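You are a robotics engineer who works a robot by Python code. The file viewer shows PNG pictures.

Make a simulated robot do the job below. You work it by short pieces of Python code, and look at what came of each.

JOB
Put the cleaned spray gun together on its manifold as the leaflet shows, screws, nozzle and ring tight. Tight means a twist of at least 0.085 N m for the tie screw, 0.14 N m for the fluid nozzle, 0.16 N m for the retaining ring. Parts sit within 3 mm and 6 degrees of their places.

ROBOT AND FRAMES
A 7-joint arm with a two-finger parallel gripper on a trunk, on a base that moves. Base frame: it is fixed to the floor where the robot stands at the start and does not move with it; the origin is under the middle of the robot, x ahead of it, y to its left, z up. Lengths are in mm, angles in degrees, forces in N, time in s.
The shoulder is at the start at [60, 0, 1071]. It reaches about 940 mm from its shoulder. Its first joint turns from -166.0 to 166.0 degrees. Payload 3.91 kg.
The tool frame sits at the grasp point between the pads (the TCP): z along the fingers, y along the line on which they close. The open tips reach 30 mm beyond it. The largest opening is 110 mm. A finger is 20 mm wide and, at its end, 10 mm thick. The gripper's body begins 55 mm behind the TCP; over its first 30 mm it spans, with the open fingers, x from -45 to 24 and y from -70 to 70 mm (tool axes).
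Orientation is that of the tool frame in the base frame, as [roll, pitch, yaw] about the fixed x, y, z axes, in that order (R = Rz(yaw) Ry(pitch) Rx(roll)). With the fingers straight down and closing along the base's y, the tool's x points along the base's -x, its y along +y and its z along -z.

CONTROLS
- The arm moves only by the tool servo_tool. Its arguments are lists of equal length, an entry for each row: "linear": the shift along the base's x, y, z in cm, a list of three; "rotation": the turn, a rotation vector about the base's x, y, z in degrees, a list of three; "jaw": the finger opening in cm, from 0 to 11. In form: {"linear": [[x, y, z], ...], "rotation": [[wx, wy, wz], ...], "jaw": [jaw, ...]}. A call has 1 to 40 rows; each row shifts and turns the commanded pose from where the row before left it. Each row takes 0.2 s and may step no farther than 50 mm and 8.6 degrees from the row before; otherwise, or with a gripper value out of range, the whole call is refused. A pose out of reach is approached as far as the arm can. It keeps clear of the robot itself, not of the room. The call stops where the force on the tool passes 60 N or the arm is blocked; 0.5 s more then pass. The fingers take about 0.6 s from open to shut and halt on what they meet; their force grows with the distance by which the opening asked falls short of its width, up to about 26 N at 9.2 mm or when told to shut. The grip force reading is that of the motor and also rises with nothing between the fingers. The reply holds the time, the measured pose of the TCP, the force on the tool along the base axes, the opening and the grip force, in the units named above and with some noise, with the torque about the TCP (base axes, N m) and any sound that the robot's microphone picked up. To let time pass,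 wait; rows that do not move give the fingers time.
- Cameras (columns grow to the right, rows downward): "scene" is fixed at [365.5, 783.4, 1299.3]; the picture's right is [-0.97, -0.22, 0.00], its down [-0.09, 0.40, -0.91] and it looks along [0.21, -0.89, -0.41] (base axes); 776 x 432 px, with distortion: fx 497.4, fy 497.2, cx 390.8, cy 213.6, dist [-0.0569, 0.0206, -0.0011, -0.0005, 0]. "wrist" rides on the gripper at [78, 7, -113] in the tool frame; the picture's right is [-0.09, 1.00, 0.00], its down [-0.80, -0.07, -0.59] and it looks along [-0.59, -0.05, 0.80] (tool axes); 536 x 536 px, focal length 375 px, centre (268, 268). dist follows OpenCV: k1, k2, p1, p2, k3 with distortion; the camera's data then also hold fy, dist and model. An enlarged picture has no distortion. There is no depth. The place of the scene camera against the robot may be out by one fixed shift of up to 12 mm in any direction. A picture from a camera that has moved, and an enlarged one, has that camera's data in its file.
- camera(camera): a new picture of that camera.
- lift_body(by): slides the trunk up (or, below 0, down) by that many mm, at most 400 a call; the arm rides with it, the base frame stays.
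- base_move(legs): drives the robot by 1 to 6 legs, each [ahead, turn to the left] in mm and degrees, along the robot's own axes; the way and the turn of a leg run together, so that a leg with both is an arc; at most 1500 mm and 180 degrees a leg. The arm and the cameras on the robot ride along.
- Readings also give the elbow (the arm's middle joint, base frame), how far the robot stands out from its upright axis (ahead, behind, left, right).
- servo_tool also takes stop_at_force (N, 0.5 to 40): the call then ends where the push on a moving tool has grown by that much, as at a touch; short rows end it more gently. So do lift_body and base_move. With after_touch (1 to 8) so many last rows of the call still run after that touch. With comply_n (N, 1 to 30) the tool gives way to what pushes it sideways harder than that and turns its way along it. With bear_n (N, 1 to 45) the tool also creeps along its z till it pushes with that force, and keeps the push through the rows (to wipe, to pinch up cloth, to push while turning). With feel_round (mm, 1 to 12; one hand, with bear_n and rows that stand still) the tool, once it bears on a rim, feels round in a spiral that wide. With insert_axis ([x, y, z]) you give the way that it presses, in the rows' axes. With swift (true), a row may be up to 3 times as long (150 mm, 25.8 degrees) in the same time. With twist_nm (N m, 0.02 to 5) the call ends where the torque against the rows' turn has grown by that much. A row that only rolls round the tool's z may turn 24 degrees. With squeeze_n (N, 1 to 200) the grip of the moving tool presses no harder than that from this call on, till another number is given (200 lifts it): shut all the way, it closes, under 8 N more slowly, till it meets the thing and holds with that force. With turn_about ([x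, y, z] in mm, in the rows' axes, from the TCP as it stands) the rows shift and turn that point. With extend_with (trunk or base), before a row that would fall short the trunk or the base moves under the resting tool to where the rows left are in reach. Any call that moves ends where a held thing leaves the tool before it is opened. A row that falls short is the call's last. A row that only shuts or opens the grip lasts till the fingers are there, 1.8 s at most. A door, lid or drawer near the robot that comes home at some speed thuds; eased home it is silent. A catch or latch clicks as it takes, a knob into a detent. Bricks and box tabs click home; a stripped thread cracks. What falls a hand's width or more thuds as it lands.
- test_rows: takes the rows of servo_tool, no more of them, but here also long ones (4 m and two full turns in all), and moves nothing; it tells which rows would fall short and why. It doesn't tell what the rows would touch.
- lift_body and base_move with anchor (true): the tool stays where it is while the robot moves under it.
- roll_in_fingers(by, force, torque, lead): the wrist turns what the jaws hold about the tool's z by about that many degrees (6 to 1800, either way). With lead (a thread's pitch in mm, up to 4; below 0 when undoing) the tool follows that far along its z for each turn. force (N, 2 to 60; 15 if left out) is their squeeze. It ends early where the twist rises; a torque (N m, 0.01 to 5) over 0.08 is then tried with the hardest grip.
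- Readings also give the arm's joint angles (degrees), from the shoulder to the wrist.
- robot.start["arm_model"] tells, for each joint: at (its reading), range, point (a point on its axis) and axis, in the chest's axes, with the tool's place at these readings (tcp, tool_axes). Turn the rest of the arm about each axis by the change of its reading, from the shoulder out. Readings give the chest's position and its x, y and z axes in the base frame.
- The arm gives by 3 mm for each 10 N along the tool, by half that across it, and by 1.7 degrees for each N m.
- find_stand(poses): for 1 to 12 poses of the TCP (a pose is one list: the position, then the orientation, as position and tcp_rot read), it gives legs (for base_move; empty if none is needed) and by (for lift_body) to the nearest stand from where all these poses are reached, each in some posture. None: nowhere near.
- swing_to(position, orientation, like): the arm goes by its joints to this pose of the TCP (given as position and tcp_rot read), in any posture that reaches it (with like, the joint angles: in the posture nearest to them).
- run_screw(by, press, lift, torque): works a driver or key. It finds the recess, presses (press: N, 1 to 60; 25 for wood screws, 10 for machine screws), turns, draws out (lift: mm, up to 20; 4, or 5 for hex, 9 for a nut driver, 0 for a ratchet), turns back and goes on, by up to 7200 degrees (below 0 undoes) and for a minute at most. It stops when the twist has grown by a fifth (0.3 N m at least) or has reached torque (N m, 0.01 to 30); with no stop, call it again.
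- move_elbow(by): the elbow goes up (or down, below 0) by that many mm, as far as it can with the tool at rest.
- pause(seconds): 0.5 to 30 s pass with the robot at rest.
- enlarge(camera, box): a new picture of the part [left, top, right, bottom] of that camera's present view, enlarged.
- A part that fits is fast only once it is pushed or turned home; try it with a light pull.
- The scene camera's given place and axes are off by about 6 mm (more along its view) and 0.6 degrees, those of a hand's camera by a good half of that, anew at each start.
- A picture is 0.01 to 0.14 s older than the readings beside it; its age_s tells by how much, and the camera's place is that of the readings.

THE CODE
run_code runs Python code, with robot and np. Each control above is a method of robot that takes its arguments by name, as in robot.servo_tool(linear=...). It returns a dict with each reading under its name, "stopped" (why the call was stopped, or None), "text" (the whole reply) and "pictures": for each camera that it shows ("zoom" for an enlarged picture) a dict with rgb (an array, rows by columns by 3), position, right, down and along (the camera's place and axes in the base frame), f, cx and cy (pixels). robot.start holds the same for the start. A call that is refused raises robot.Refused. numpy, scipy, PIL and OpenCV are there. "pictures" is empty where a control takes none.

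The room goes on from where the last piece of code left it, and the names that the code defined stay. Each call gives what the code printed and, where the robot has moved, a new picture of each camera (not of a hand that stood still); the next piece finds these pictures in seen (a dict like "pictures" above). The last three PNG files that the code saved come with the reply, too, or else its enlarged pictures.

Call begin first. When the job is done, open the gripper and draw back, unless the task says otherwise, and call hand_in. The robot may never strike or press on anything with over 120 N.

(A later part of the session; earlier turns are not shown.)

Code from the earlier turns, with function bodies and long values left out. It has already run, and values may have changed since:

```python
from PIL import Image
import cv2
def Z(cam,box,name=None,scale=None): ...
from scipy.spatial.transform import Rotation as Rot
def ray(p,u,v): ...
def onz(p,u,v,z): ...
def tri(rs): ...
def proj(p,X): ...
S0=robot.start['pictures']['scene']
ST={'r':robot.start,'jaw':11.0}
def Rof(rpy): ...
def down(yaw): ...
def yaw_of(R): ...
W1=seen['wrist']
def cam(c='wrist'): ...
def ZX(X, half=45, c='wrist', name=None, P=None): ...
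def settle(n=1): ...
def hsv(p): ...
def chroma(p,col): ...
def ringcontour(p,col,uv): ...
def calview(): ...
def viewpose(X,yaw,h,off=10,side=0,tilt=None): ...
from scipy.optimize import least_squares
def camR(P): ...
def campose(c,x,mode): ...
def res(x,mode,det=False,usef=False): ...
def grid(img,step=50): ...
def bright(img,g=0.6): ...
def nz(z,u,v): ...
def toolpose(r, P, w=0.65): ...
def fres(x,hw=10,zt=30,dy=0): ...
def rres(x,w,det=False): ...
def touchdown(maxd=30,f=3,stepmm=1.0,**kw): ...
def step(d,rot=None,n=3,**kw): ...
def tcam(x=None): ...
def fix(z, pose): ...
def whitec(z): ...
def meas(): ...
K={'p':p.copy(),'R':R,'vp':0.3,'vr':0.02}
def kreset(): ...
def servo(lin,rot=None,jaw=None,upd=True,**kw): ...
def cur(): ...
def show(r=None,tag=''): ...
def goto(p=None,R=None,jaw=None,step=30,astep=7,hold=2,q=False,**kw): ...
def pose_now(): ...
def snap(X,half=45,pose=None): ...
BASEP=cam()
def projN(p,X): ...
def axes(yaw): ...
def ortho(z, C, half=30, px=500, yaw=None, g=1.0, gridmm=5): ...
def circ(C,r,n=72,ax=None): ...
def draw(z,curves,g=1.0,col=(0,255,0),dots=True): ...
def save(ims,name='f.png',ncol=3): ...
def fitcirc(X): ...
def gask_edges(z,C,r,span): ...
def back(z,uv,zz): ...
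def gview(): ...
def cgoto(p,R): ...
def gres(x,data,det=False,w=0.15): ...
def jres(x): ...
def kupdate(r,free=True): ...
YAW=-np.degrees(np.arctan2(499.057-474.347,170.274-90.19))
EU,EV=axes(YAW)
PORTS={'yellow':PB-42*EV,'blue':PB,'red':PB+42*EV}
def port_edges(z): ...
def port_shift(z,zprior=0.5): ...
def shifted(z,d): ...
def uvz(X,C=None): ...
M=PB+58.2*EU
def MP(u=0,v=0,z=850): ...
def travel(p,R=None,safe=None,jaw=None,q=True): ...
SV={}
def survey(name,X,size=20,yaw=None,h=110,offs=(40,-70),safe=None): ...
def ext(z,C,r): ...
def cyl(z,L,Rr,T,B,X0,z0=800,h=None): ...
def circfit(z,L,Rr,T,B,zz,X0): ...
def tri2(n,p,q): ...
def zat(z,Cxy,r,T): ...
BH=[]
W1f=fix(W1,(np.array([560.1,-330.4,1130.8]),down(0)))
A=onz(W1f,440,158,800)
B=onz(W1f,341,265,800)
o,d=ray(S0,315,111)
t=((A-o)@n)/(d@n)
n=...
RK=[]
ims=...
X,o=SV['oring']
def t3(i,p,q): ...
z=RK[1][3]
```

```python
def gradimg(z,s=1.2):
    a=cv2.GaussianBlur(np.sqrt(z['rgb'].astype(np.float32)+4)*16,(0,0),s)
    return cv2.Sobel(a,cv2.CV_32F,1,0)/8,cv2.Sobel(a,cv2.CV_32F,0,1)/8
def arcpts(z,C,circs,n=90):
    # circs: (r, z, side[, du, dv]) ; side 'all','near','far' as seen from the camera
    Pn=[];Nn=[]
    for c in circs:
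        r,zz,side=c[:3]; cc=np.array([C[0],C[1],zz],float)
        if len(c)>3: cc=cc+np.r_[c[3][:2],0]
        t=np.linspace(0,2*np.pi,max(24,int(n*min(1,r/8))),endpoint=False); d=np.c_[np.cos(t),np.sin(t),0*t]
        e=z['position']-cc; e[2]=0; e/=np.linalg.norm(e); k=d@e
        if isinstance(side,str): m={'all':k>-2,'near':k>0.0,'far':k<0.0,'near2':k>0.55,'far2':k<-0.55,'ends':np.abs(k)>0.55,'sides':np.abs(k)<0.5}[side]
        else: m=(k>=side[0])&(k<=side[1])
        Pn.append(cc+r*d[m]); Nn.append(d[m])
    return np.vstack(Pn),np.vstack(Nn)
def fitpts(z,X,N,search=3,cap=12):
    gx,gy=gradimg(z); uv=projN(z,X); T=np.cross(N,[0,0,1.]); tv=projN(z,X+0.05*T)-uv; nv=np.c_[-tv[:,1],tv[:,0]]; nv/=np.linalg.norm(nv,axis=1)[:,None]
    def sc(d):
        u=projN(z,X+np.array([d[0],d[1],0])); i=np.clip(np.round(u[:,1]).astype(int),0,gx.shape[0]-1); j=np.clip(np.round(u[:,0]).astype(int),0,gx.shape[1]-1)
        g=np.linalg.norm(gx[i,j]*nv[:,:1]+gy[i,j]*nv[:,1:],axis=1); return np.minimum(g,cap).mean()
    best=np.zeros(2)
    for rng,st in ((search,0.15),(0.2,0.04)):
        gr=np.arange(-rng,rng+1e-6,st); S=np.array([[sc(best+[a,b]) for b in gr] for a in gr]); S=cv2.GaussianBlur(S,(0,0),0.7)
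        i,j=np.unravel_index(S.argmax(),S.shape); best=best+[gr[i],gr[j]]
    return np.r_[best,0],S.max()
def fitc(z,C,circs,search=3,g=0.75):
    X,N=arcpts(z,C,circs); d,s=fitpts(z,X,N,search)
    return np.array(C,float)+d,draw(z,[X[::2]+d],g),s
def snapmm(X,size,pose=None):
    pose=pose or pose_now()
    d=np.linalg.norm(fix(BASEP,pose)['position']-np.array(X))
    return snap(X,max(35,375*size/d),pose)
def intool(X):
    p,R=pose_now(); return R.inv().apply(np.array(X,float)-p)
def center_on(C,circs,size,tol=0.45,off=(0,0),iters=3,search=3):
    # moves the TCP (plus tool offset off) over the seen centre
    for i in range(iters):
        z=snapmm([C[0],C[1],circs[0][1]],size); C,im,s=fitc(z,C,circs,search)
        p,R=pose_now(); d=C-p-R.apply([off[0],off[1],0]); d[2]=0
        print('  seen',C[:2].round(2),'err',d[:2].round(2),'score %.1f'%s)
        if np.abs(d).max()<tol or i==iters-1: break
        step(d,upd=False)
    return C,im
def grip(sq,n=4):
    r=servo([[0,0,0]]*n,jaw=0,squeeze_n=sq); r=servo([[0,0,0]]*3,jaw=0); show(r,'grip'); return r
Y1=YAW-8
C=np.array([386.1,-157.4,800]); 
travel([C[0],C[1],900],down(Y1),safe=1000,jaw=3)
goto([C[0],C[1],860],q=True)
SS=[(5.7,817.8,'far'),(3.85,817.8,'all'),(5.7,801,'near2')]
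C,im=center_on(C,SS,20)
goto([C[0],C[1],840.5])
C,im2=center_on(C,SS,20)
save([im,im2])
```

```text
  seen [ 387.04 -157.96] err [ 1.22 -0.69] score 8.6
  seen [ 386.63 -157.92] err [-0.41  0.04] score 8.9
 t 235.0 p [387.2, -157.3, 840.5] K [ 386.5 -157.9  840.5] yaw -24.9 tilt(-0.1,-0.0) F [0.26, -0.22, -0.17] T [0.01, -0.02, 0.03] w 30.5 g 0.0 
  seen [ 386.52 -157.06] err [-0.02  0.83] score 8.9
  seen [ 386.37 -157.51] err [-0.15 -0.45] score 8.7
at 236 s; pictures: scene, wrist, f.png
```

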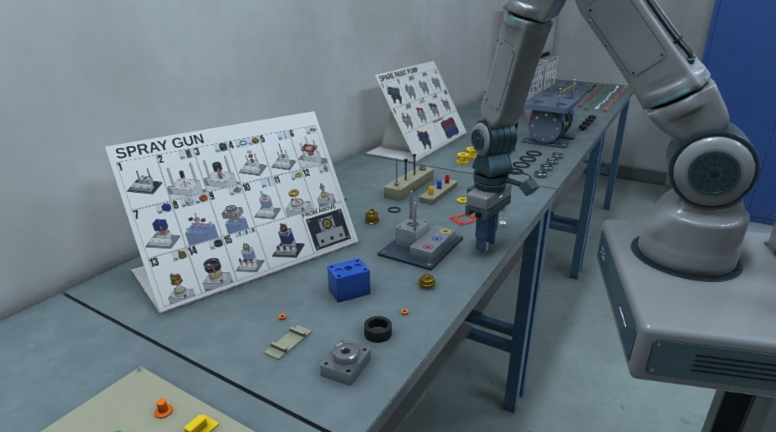

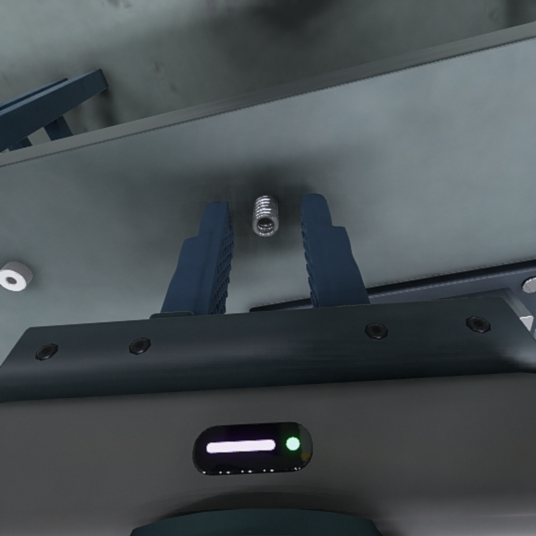

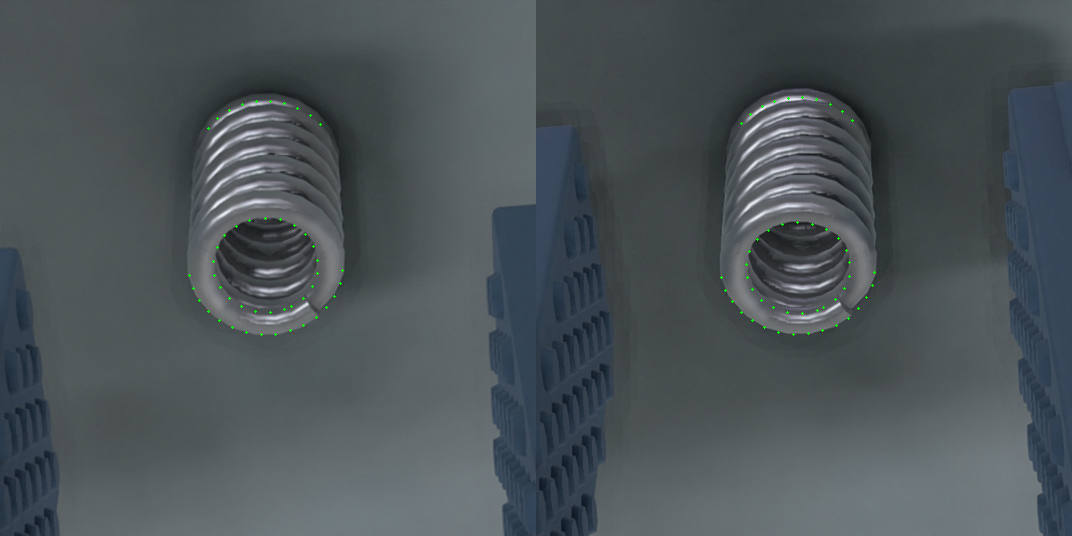

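```python
r=servo([[0,0,0]]*3,jaw=1.7)
grip(6)
zg=K['p'][2]
goto([K['p'][0],K['p'][1],zg+40],step=15)
def held(circs,zg,size=20,off=(0,0),search=3):
    # circs given with the heights they had at the grasp (TCP height zg); returns tool offset
    p,R=pose_now(); dz=p[2]-zg; cs=[(c[0],c[1]+dz)+tuple(c[2:]) for c in circs]
    C=p+R.apply([off[0],off[1],0]); z=snapmm([C[0],C[1],cs[0][1]],size); C[2]=cs[0][1]
    C,im,s=fitc(z,C,cs,search); t=intool(C); print('held at',t.round(2),'score %.1f'%s); return t,im
SS=[(5.7,817.8,'far'),(3.85,817.8,'all'),(5.7,800.3,'near2')]
t,im=held(SS,zg)
sc=ZX(K['p']-[0,0,30],14,'scene')
save([im,sc['rgb']])
```

```text
grip t 239.0 p [385.6, -156.7, 839.6] K [ 386.5 -157.1  840.5] yaw -24.9 tilt(-0.1,-0.0) F [0.04, -0.21, 0.61] T [0.0, 0.03, 0.01] w 11.1 g 10.6 
 t 240.1 p [387.7, -158.4, 881.1] K [ 386.9 -157.4  880.9] yaw -24.9 tilt(-0.2,-0.0) F [-0.2, -0.11, 0.09] T [0.0, 0.0, 0.0] w 11.1 g 10.3 
held at [-0.18  0.01 22.74] score 6.7
at 240 s; pictures: scene, wrist, f.png
```

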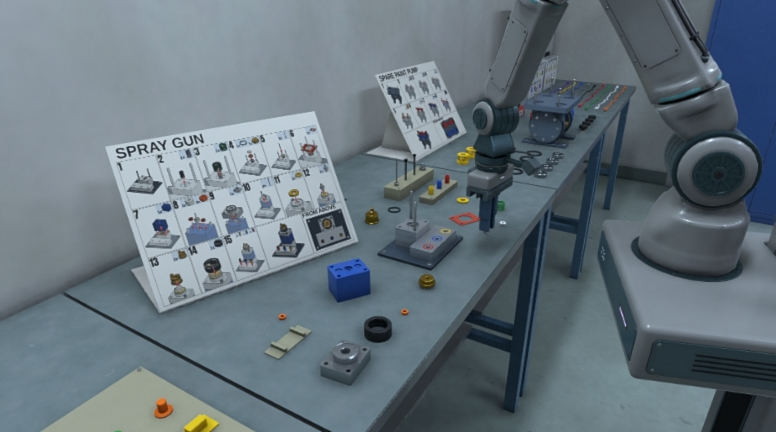

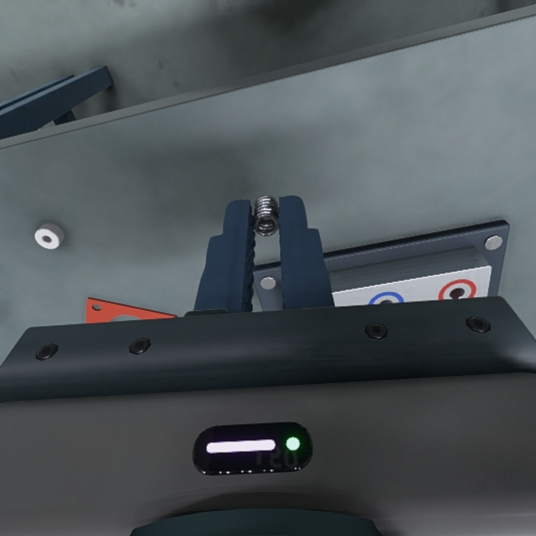

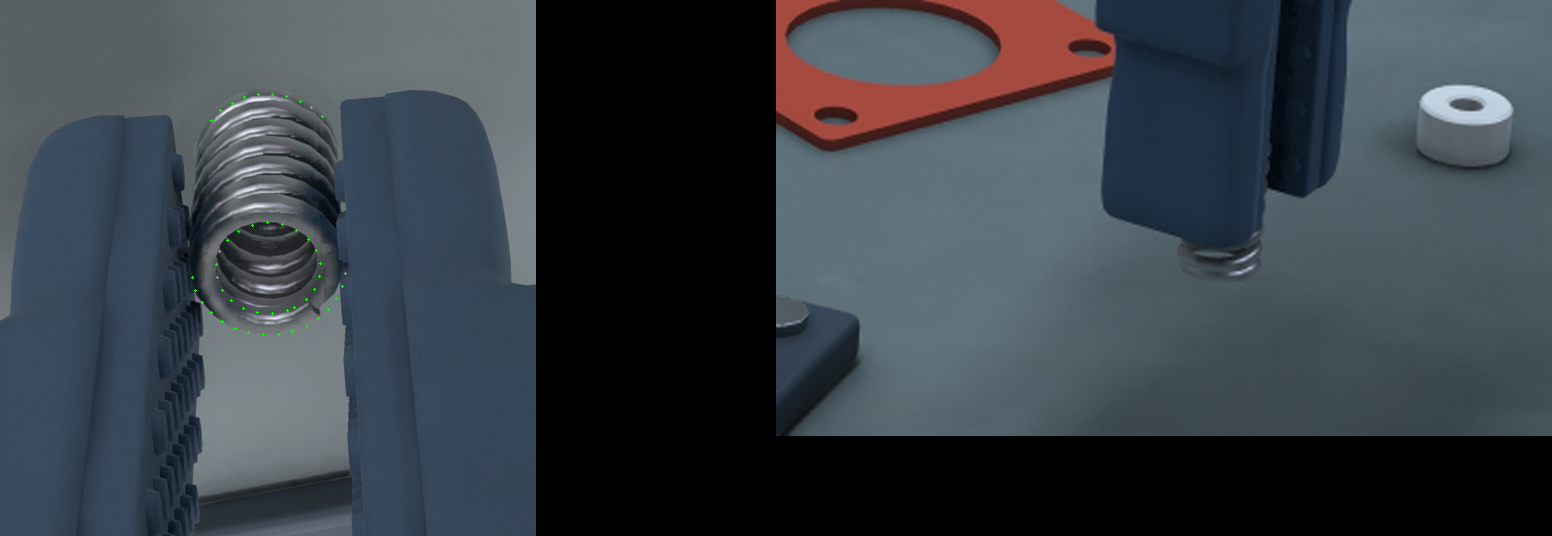

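```python
def loc(verbose=False):
    # true tool position as seen against the port rings (orientation from K, yaw refined)
    pose=pose_now(); P=fix(BASEP,pose); E=[]
    for col,C in PORTS.items():
        u,v=projN(P,C)[0]
        if not(5<u<531 and 5<v<290): continue
        z=snapmm(C,17,pose)
        for e in port_edges(z):
            if np.allclose(e[0],C): E.append((z,)+e)
    if not E: print('no ports seen'); return None
    def f(d):
        o=[]; Rz=Rot.from_euler('z',d[4],degrees=True)
        for z,C,a,b in E:
            q=fix(z,(pose[0]+d[:3],Rz*pose[1]))
            o+=[np.linalg.norm(back(q,a,C[2])[:,:2]-C[:2],axis=1)-9.5-d[3],np.linalg.norm(back(q,b,C[2])[:,:2]-C[:2],axis=1)-9.5+d[3]]
        return np.r_[np.concatenate(o),d[2]*0.25,d[4]*1.0]
    s=least_squares(f,[0,0,0,1.45,0],loss='soft_l1',f_scale=0.1)
    if verbose: print('  loc',s.x.round(2),len(E),np.median(np.abs(s.fun)).round(3))
    return pose[0]+s.x[:3],Rot.from_euler('z',s.x[4],degrees=True)*pose[1]
def align(T,t=(0,0,0),tol=0.4,iters=5):
    # brings the tool point t over T (xy)
    for i in range(iters):
        L=loc(True)
        if L is None: return None
        d=np.array(T)-L[0]-L[1].apply(t); d[2]=0; print('  err uv',np.round([d@EU,d@EV],2),'z',L[0][2].round(1),'yaw',round(yaw_of(L[1])-YAW,2))
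        if np.linalg.norm(d)<tol or i==iters-1: break
        step(d*(1 if i<2 else 0.7),upd=False)
    return L
travel([M[0],M[1],965],down(Y1),safe=965)
L=align(M,t,0.7)
goto([K['p'][0],K['p'][1],896],step=15)
L=align(M,t)
z=snapmm(M+[0,0,5],25,L)
save([draw(z,[circ(MP(),13.6),circ(MP(z=851),2.75,24)]),ZX(M+[0,0,10],16,'scene')['rgb']])
```

```text
loc [-0.13  0.56  1.29  1.43  0.1 ] 3 0.028
  err uv [ 0.18 -0.76] z 966.8 yaw -7.88
  loc [0.69 0.12 0.7  1.43 0.09] 3 0.031
  err uv [-0.92  0.18] z 966.2 yaw -7.89
  loc [ 0.6  -0.58  0.61  1.43  0.09] 3 0.028
  err uv [-0.12  0.7 ] z 966.1 yaw -7.89
  loc [ 0.38 -0.03  0.5   1.43  0.09] 3 0.028
  err uv [ 0.34 -0.25] z 966.0 yaw -7.89
 t 246.9 p [540.9, -147.5, 894.9] K [ 541.3 -147.   895.9] yaw -24.9 tilt(0.1,0.2) F [0.62, -0.05, -0.5] T [0.0, 0.01, -0.02] w 11.1 g 10.7 
  loc [-0.14 -0.16  0.33  1.44  0.09] 3 0.028
  err uv [0.99 0.07] z 896.2 yaw -7.84
  loc [-0.41  0.24  0.17  1.44  0.06] 3 0.03
  err uv [ 0.38 -0.31] z 896.1 yaw -7.87
  loc [ 0.64 -0.11  0.01  1.44  0.06] 3 0.028
  err uv [-1.11  0.03] z 895.9 yaw -7.87
  loc [ 0.12  0.52 -0.09  1.44  0.05] 3 0.028
  err uv [ 0.35 -0.44] z 895.8 yaw -7.87
  loc [ 0.38 -0.08 -0.19  1.44  0.06] 3 0.03
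  err uv [-0.32  0.36] z 895.7 yaw -7.87
at 251 s; pictures: scene, wrist, f.png
```

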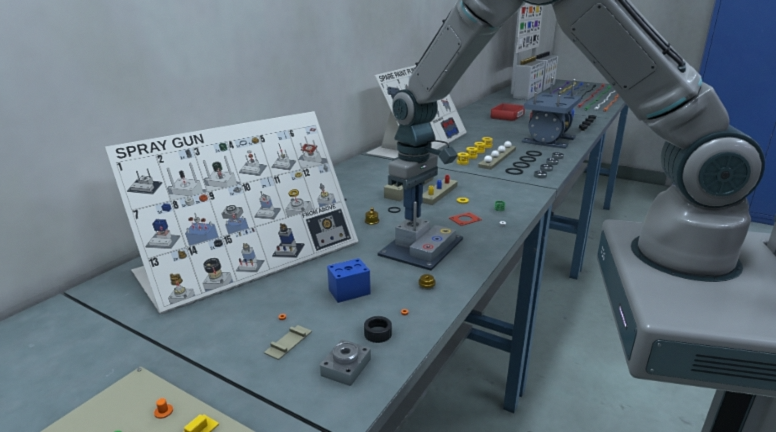

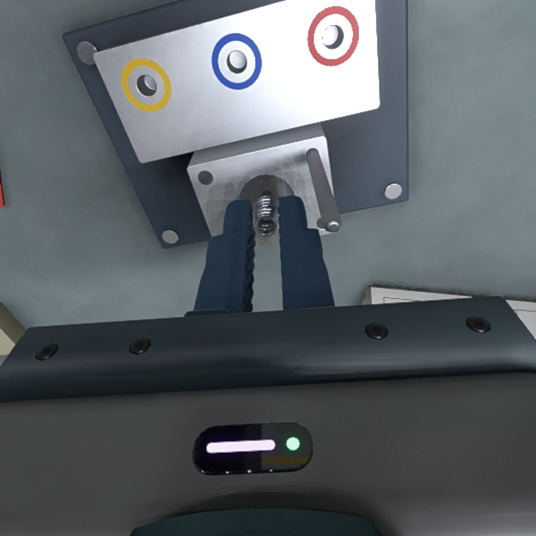

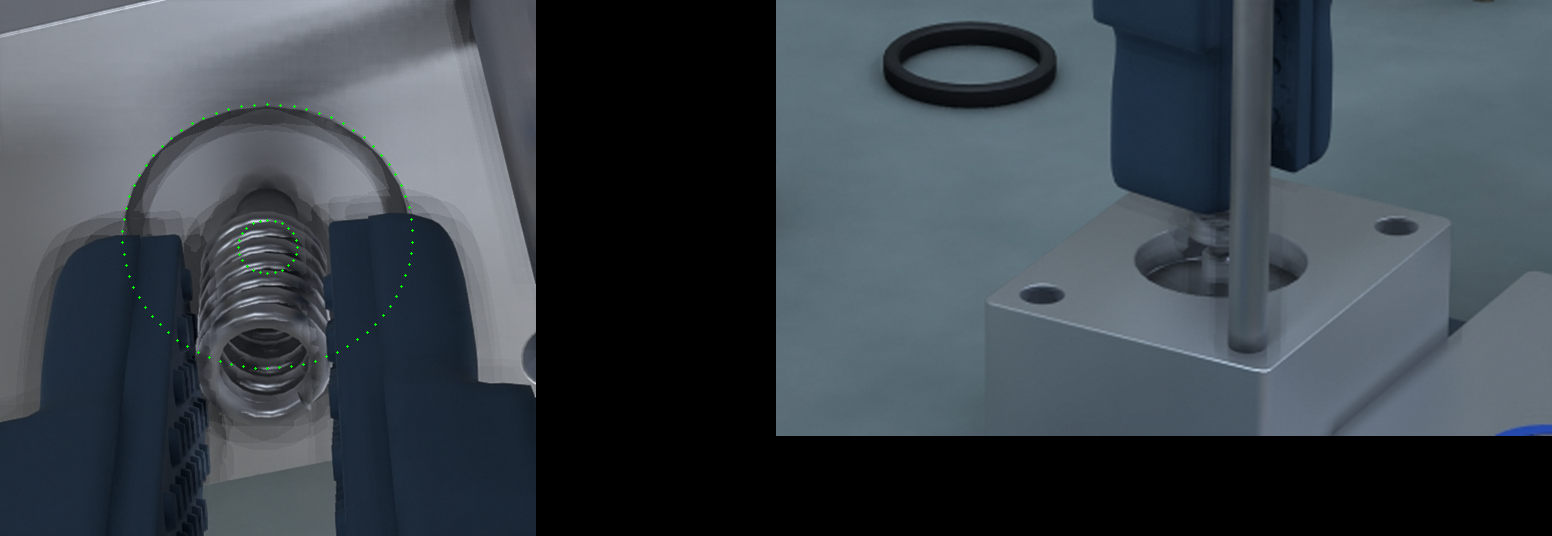

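```python
def lower(zmin,f=2.5,stepmm=1.0,**kw):
    d=K['p'][2]-zmin; n=int(np.ceil(d/stepmm)); s=d/n
    while n>0:
        m=min(n,38); n-=m
        r=servo([[0,0,-s]]*m+([[0,0,0]]*2 if n==0 else []),stop_at_force=f,upd=False,**kw)
        if r['stopped']: break
    r=settle(); show(r,'lower'); return r
r=lower(881,2.5)
L=loc(True); print(uvz(L[0],M))
z=snapmm(M+[0,0,5],25,L)
save([draw(z,[circ(MP(),13.6)]),ZX(M+[0,0,10],16,'scene')['rgb']])
```

```text
lower t 254.1 p [542.9, -148.2, 884.9] K [ 541.9 -147.8  884.2] yaw -25.1 tilt(0.1,0.3) F [-0.32, -0.22, 0.13] T [-0.01, -0.01, -0.04] w 11.1 g 10.2 
  loc [0.16 0.05 1.3  1.44 0.05] 3 0.028
[ -0.12  -0.34 885.47]
at 254 s; pictures: scene, wrist, f.png
```

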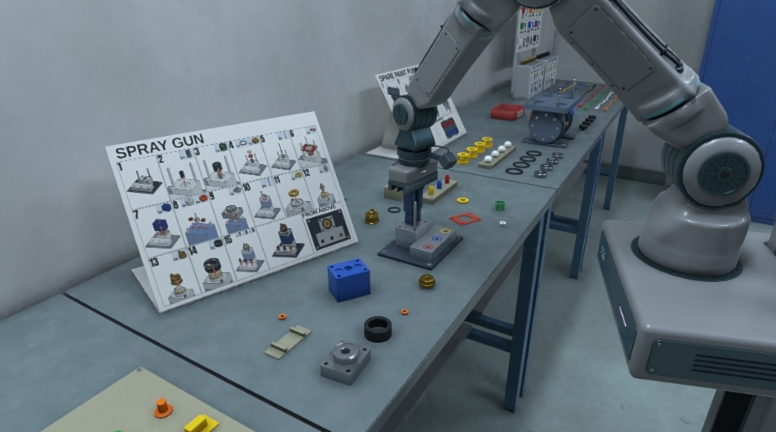

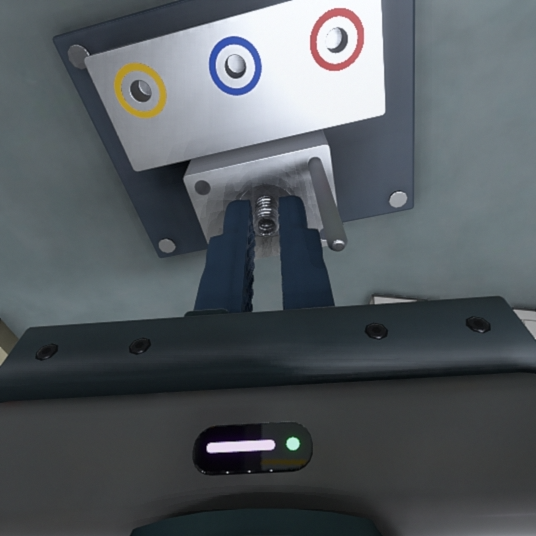

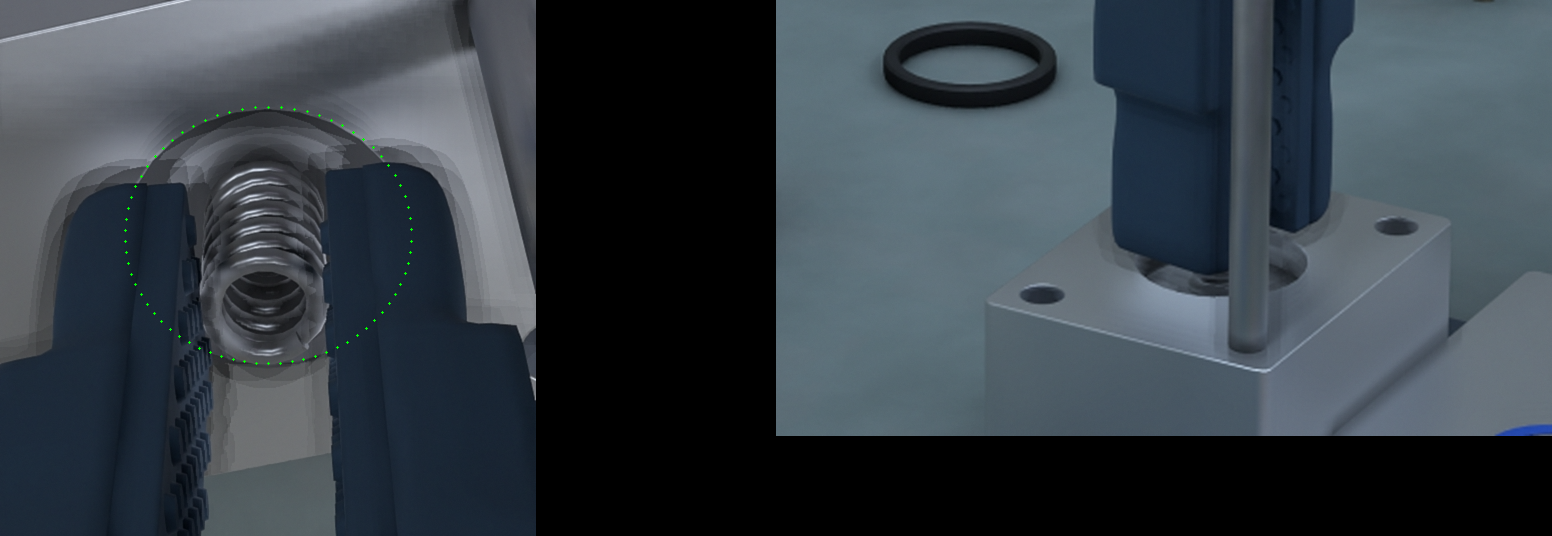

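```python
def lower(zmin,f=2.5,stepmm=1.0,**kw):
    d=K['p'][2]-zmin; n=int(np.ceil(d/stepmm)); s=d/n
    while n>0:
        m=min(n,38); n-=m
        r=servo([[0,0,-s]]*m+([[0,0,0]]*2 if n==0 else []),stop_at_force=f,upd=False,**kw)
        if r['stopped']: break
    st=r['stopped']; r=settle(); show(r,'lower '+('TOUCH' if st else 'free')); 
    if st and 'force on the tool changed' not in st: print(st)
    return st
def release(w):
    w0=ST['r']['width']/10
    return servo([[0,0,0]]*5,jaw=[w0+(w-w0)*k for k in(0.5,1,1,1,1)])
def inspect(X,size=30,name='f.png',extra=(),curves=()):
    L=loc(); z=snapmm(X,size,L)
    ims=[draw(z,list(curves),0.8),ZX(X,size*0.6,'scene')['rgb']]+list(extra); save(ims,name); return z
release(2.2)
goto([K['p'][0],K['p'][1],965],step=15)
z=inspect(MP(z=855),25,curves=[circ(MP(z=861.8),5.7)])
C=np.array([365.0,-386.1,800])
travel([C[0],C[1],865],down(Y1),safe=965,jaw=4.5)
GS=[(12.6,817.5,'far'),(10.05,817.5,'all'),(12.6,800.8,'near2')]
C,im=center_on(C,GS,25)
goto([C[0],C[1],840])
C,im2=center_on(C,GS,25,tol=0.6)
save([im,im2],'g.png')
```

```text
t 256.9 p [542.8, -148.4, 965.4] K [ 542.4 -148.1  965.5] yaw -25.1 tilt(0.1,0.3) F [-0.09, 0.26, 0.18] T [-0.06, 0.0, 0.0] w 22.1 g 0.1 
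  seen [ 365.03 -386.28] err [-0.23  0.13] score 8.0
 t 261.2 p [364.4, -386.7, 841.0] K [ 364.9 -386.6  840. ] yaw -25.5 tilt(0.0,-0.2) F [0.29, -0.27, -0.22] T [-0.02, 0.0, -0.01] w 45.0 g 0.0 
  seen [ 365.14 -386.09] err [0.26 0.49] score 7.2
at 261 s; pictures: scene, wrist, f.png, g.png
```

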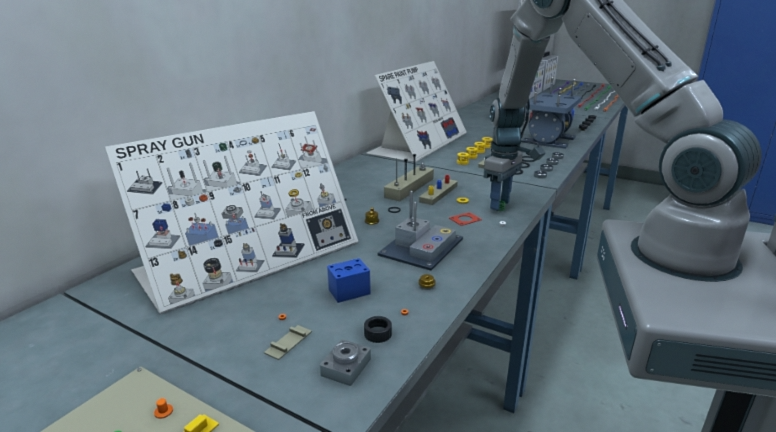

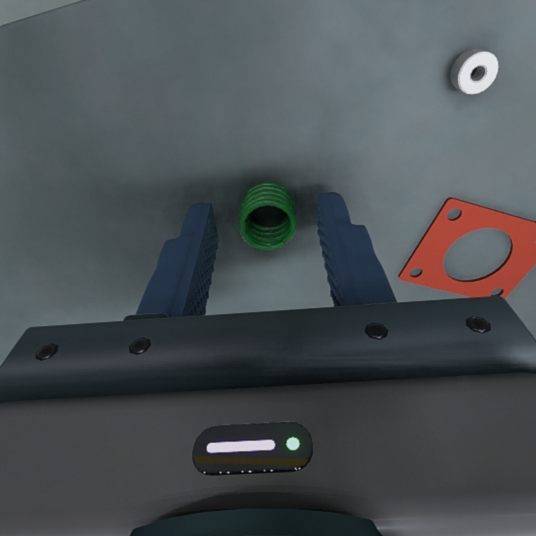

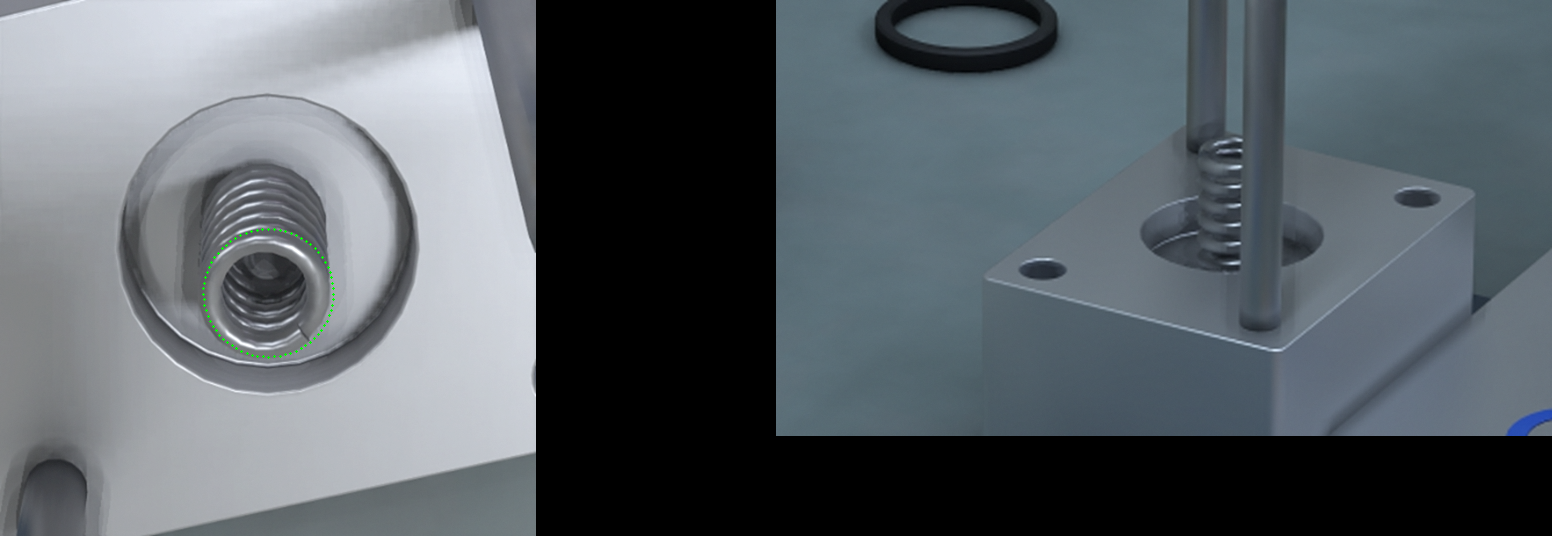

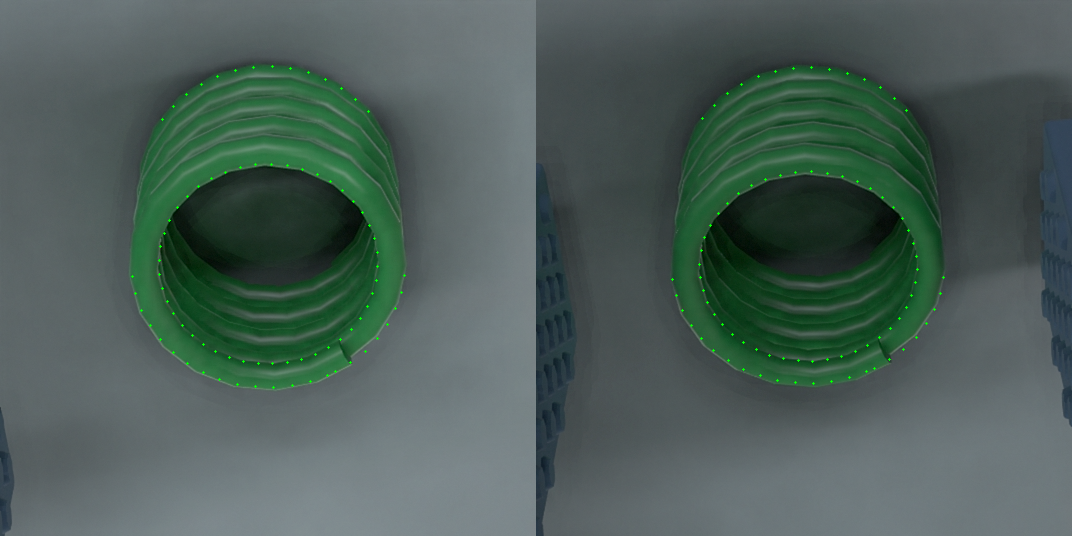

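```python
servo([[0,0,0]]*3,jaw=3.1)
grip(6); zg=K['p'][2]
goto([K['p'][0],K['p'][1],zg+40],step=15)
t,im=held(GS,zg,25)
travel([M[0],M[1],965],down(Y1),safe=965)
L=align(M,t,0.8)
goto([K['p'][0],K['p'][1],895],step=15)
L=align(M,t,0.5)
z=inspect(MP(z=860),28,extra=[im],curves=[circ(MP(),13.6)])
```

```text
grip t 265.4 p [364.4, -387.2, 839.6] K [ 364.9 -386.6  840. ] yaw -25.5 tilt(0.0,-0.2) F [-0.3, 0.05, -0.01] T [0.0, 0.02, -0.05] w 24.6 g 7.5 
 t 266.6 p [365.7, -386.9, 879.9] K [ 365.  -386.7  880.1] yaw -25.5 tilt(0.0,-0.2) F [-0.12, -0.34, 0.25] T [0.02, -0.01, 0.02] w 24.6 g 7.1 
held at [-0.06 -0.17 22.55] score 8.7
  loc [-0.98  1.16  1.33  1.43  0.02] 3 0.028
  err uv [ 2.03 -0.87] z 966.8 yaw -7.91
  loc [0.37 0.74 1.01 1.43 0.07] 3 0.031
  err uv [-1.42 -0.  ] z 966.5 yaw -7.86
  loc [0.78 0.09 0.89 1.43 0.06] 3 0.029
  err uv [-0.58  0.5 ] z 966.3 yaw -7.86
 t 273.3 p [541.6, -148.1, 895.5] K [ 542.3 -148.   895.1] yaw -25.0 tilt(-0.1,0.3) F [0.36, -0.26, -0.41] T [0.01, 0.01, 0.04] w 24.6 g 7.1 
  loc [0.13 0.68 0.78 1.44 0.09] 3 0.028
  err uv [-0.11  0.01] z 895.9 yaw -7.81
at 273 s; pictures: scene, wrist
```

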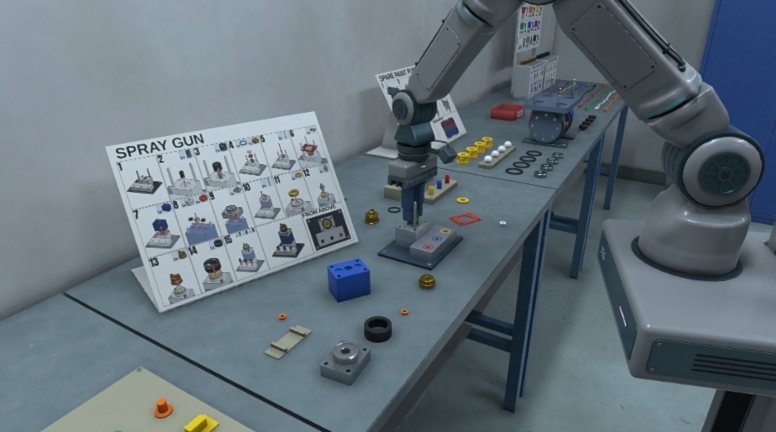

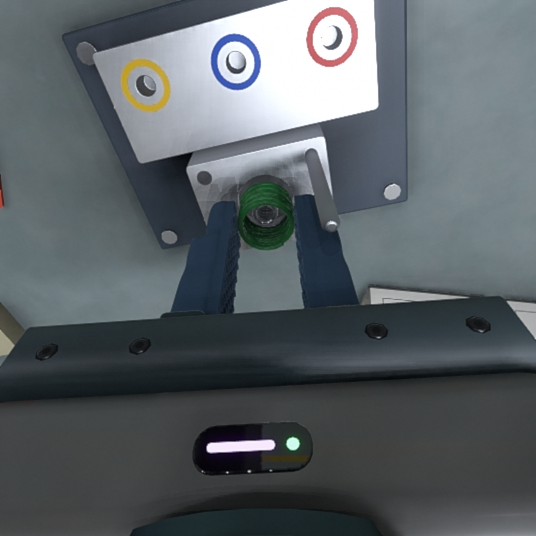

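```python
lower(881,2.5)
L=loc(True); print(uvz(L[0],M))
import os; print(os.getcwd(),[f for f in os.listdir('.') if len(f)<8])
NP=[0]
def save(ims,name='f.png',ncol=3):
    H=max(i.shape[0] for i in ims)
    ims=[np.pad(i,((0,H-i.shape[0]),(0,0),(0,0))) for i in ims]
    rows=[np.hstack(ims[i:i+ncol]) for i in range(0,len(ims),ncol)]
    W=max(r.shape[1] for r in rows); rows=[np.pad(r,((0,0),(0,W-r.shape[1]),(0,0))) for r in rows]
    NP[0]+=1; Image.fromarray(np.vstack(rows)).save('v%03d.png'%NP[0])
z=inspect(MP(z=855),28,curves=[circ(MP(),13.6)])
```

```text
lower TOUCH t 277.3 p [543.4, -148.5, 884.8] K [ 542.3 -148.   884.3] yaw -25.0 tilt(-0.1,0.3) F [0.05, 0.02, 0.47] T [0.0, -0.01, 0.05] w 24.6 g 7.2 
  loc [0.45 0.43 0.53 1.44 0.06] 3 0.026
[  0.49  -0.03 884.81]
/workdir/runs/start0 ['.link', '.new', 'g.png', '.mark', 'h.png', '.shown', 'pics', 'f.png']
at 277 s; pictures: scene, wrist, v001.png
```

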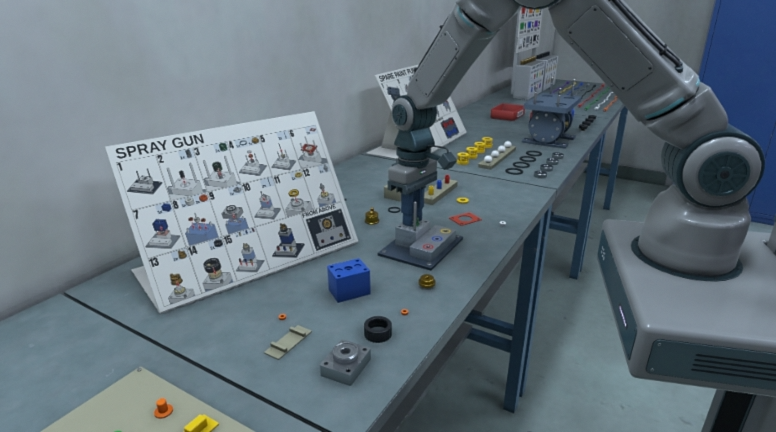

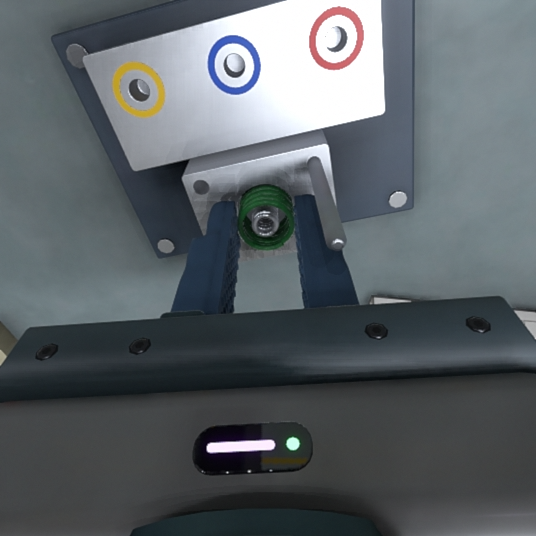

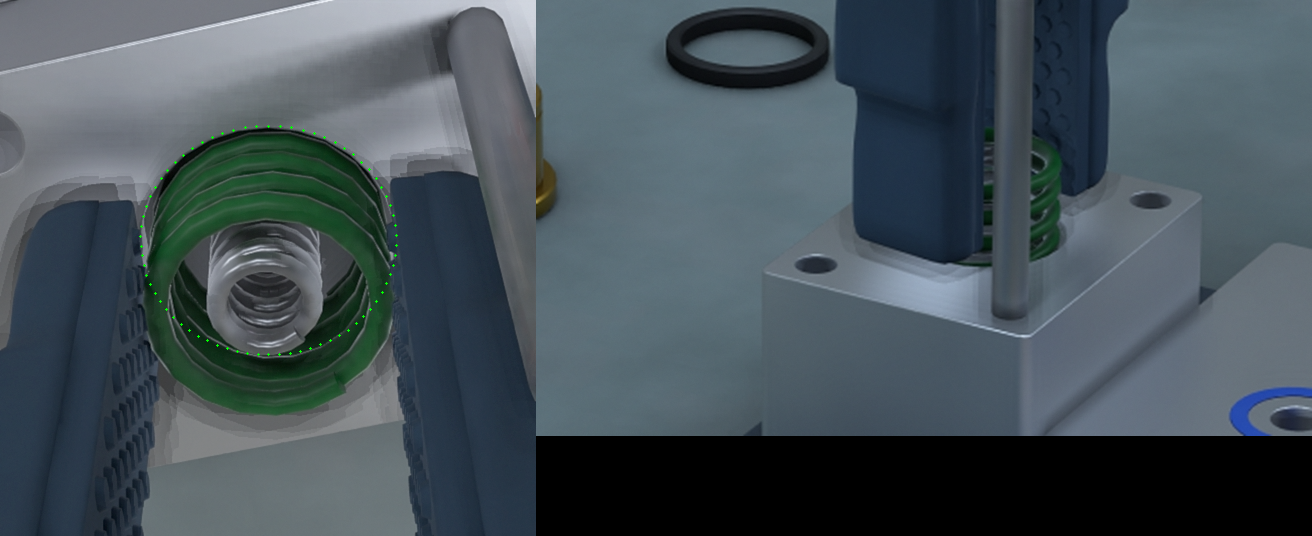

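```python
release(3.3)
goto([K['p'][0],K['p'][1],965],step=15)
z=inspect(MP(z=855),25,curves=[circ(MP(z=861.7),12.6)])
C=np.array([623.0,-321,800])
travel([C[0],C[1],860],down(YAW),safe=965,jaw=4.6)
OR=[(15.97,802.6,'far'),(13.15,802.6,'near'),(15.97,800.4,'near2'),(13.15,800.4,'far2')]
C,im=center_on(C,OR,28)
goto([C[0],C[1],835])
lower(828,2.0,0.7)
print(ST['r']['position'])
```

```text
t 280.1 p [543.1, -148.2, 963.3] K [ 542.4 -148.1  964.7] yaw -25.0 tilt(-0.1,0.3) F [0.3, -0.4, 0.09] T [0.0, 0.03, 0.0] w 33.0 g 0.0 
  seen [ 622.63 -321.11] err [-0.73 -0.09] score 9.0
  seen [ 622.71 -320.92] err [0.08 0.19] score 9.1
 t 284.7 p [625.0, -319.6, 836.1] K [ 623.5 -320.7  835.2] yaw -17.1 tilt(0.0,-0.2) F [0.03, 0.18, -0.69] T [-0.02, 0.01, 0.0] w 45.7 g 0.0 
lower TOUCH t 287.5 p [621.6, -320.9, 829.9] K [ 623.5 -320.7  829.9] yaw -17.1 tilt(0.0,-0.2) F [-0.42, -0.04, 0.55] T [0.01, 0.03, 0.02] w 45.7 g 0.0 
[621.6, -320.9, 829.9]
at 288 s; pictures: scene, wrist, v002.png
```

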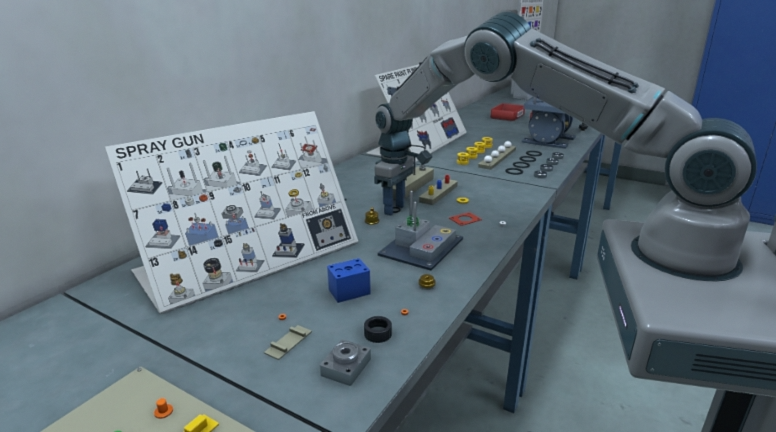

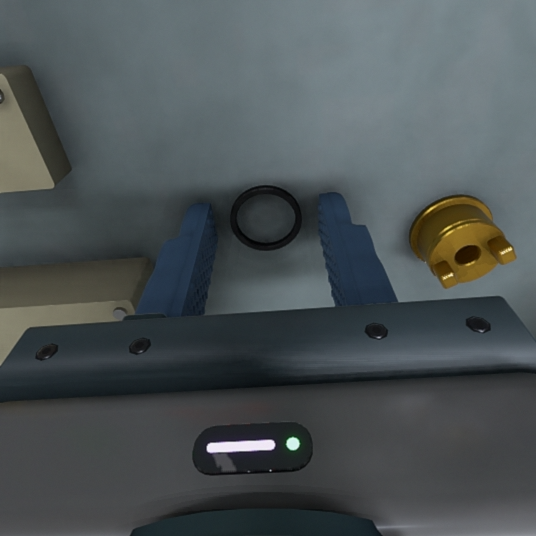

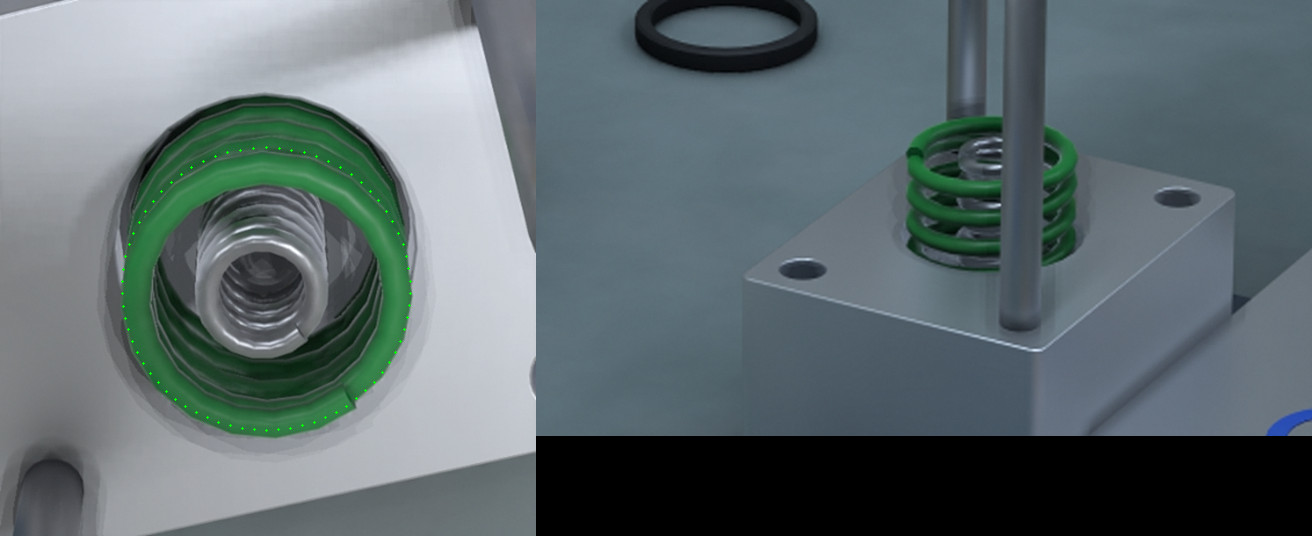

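```python
step([0,0,0.7],upd=False)
C,im=center_on(C,OR,28,tol=0.8,iters=2)
servo([[0,0,0]]*3,jaw=3.7)
grip(6); zg=830.5
z0=K['p'][2]
goto([K['p'][0],K['p'][1],z0+40],step=10)
t,im2=held(OR,z0,28)
save([im,im2,ZX(K['p']-[0,0,30],14,'scene')['rgb']])
```

```text
seen [ 623.5  -321.07] err [-0.03 -0.36] score 8.5
grip t 291.9 p [623.4, -320.5, 829.9] K [ 623.5 -320.7  830.6] yaw -17.2 tilt(0.0,-0.3) F [0.0, -0.08, 0.14] T [0.0, 0.0, 0.01] w 31.5 g 7.9 
 t 293.2 p [624.3, -321.4, 870.7] K [ 623.2 -321.2  870.7] yaw -17.2 tilt(0.0,-0.3) F [0.23, -0.02, 0.02] T [0.01, 0.03, 0.0] w 31.5 g 8.3 
held at [-0.71 -0.05 27.97] score 8.7
at 293 s; pictures: scene, wrist, v003.png
```

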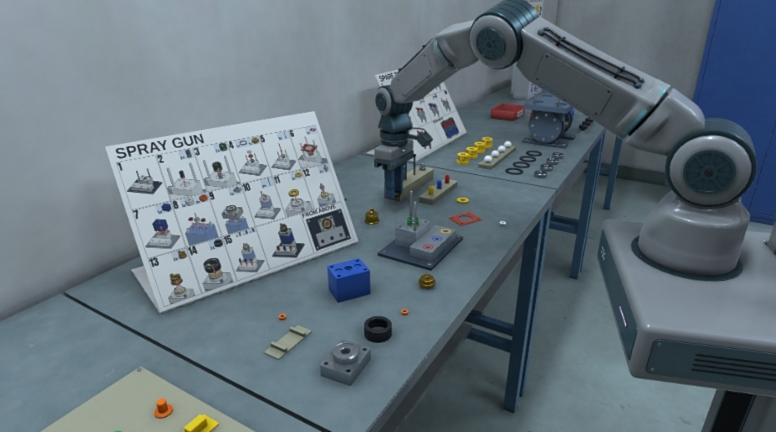

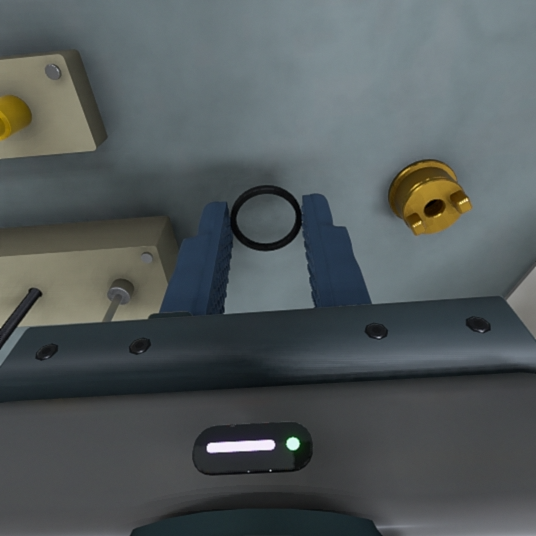

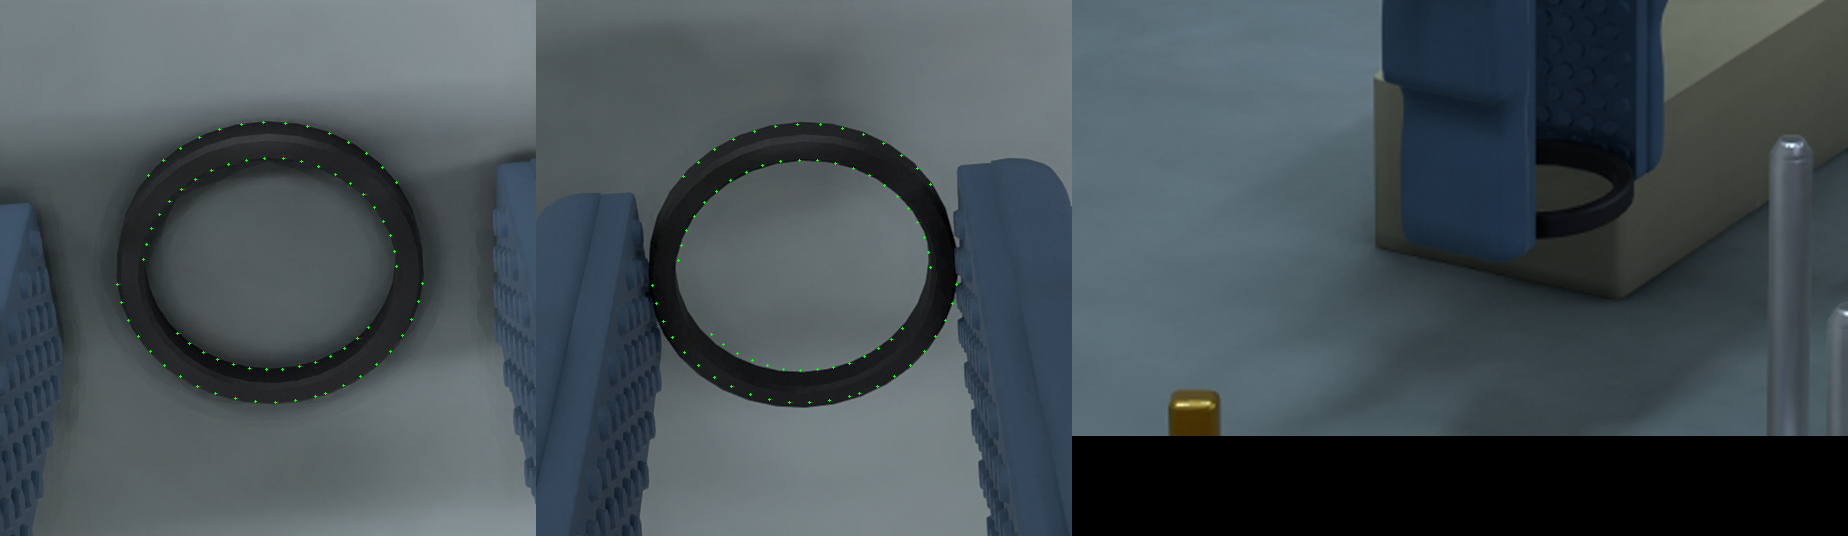

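```python
t=np.array([-0.45,-0.05,28.5])
C=np.array([485.9,7.0,800])
travel([C[0],C[1],915],down(YAW),safe=965)
z=snapmm([C[0],C[1],810],25)
PS=[(3.4,815.5,'all'),(12.5,815.5,'all'),(15.95,804.3,'near2'),(15.6,809.5,'near')]
C2,im,s=fitc(z,C,PS); print(C2,s)
save([im,grid(z['rgb']),ZX([486,7,810],14,'scene')['rgb']])
```

```text
[485.87   6.85 800.  ] 7.007419471946247
at 298 s; pictures: scene, wrist, v004.png
```

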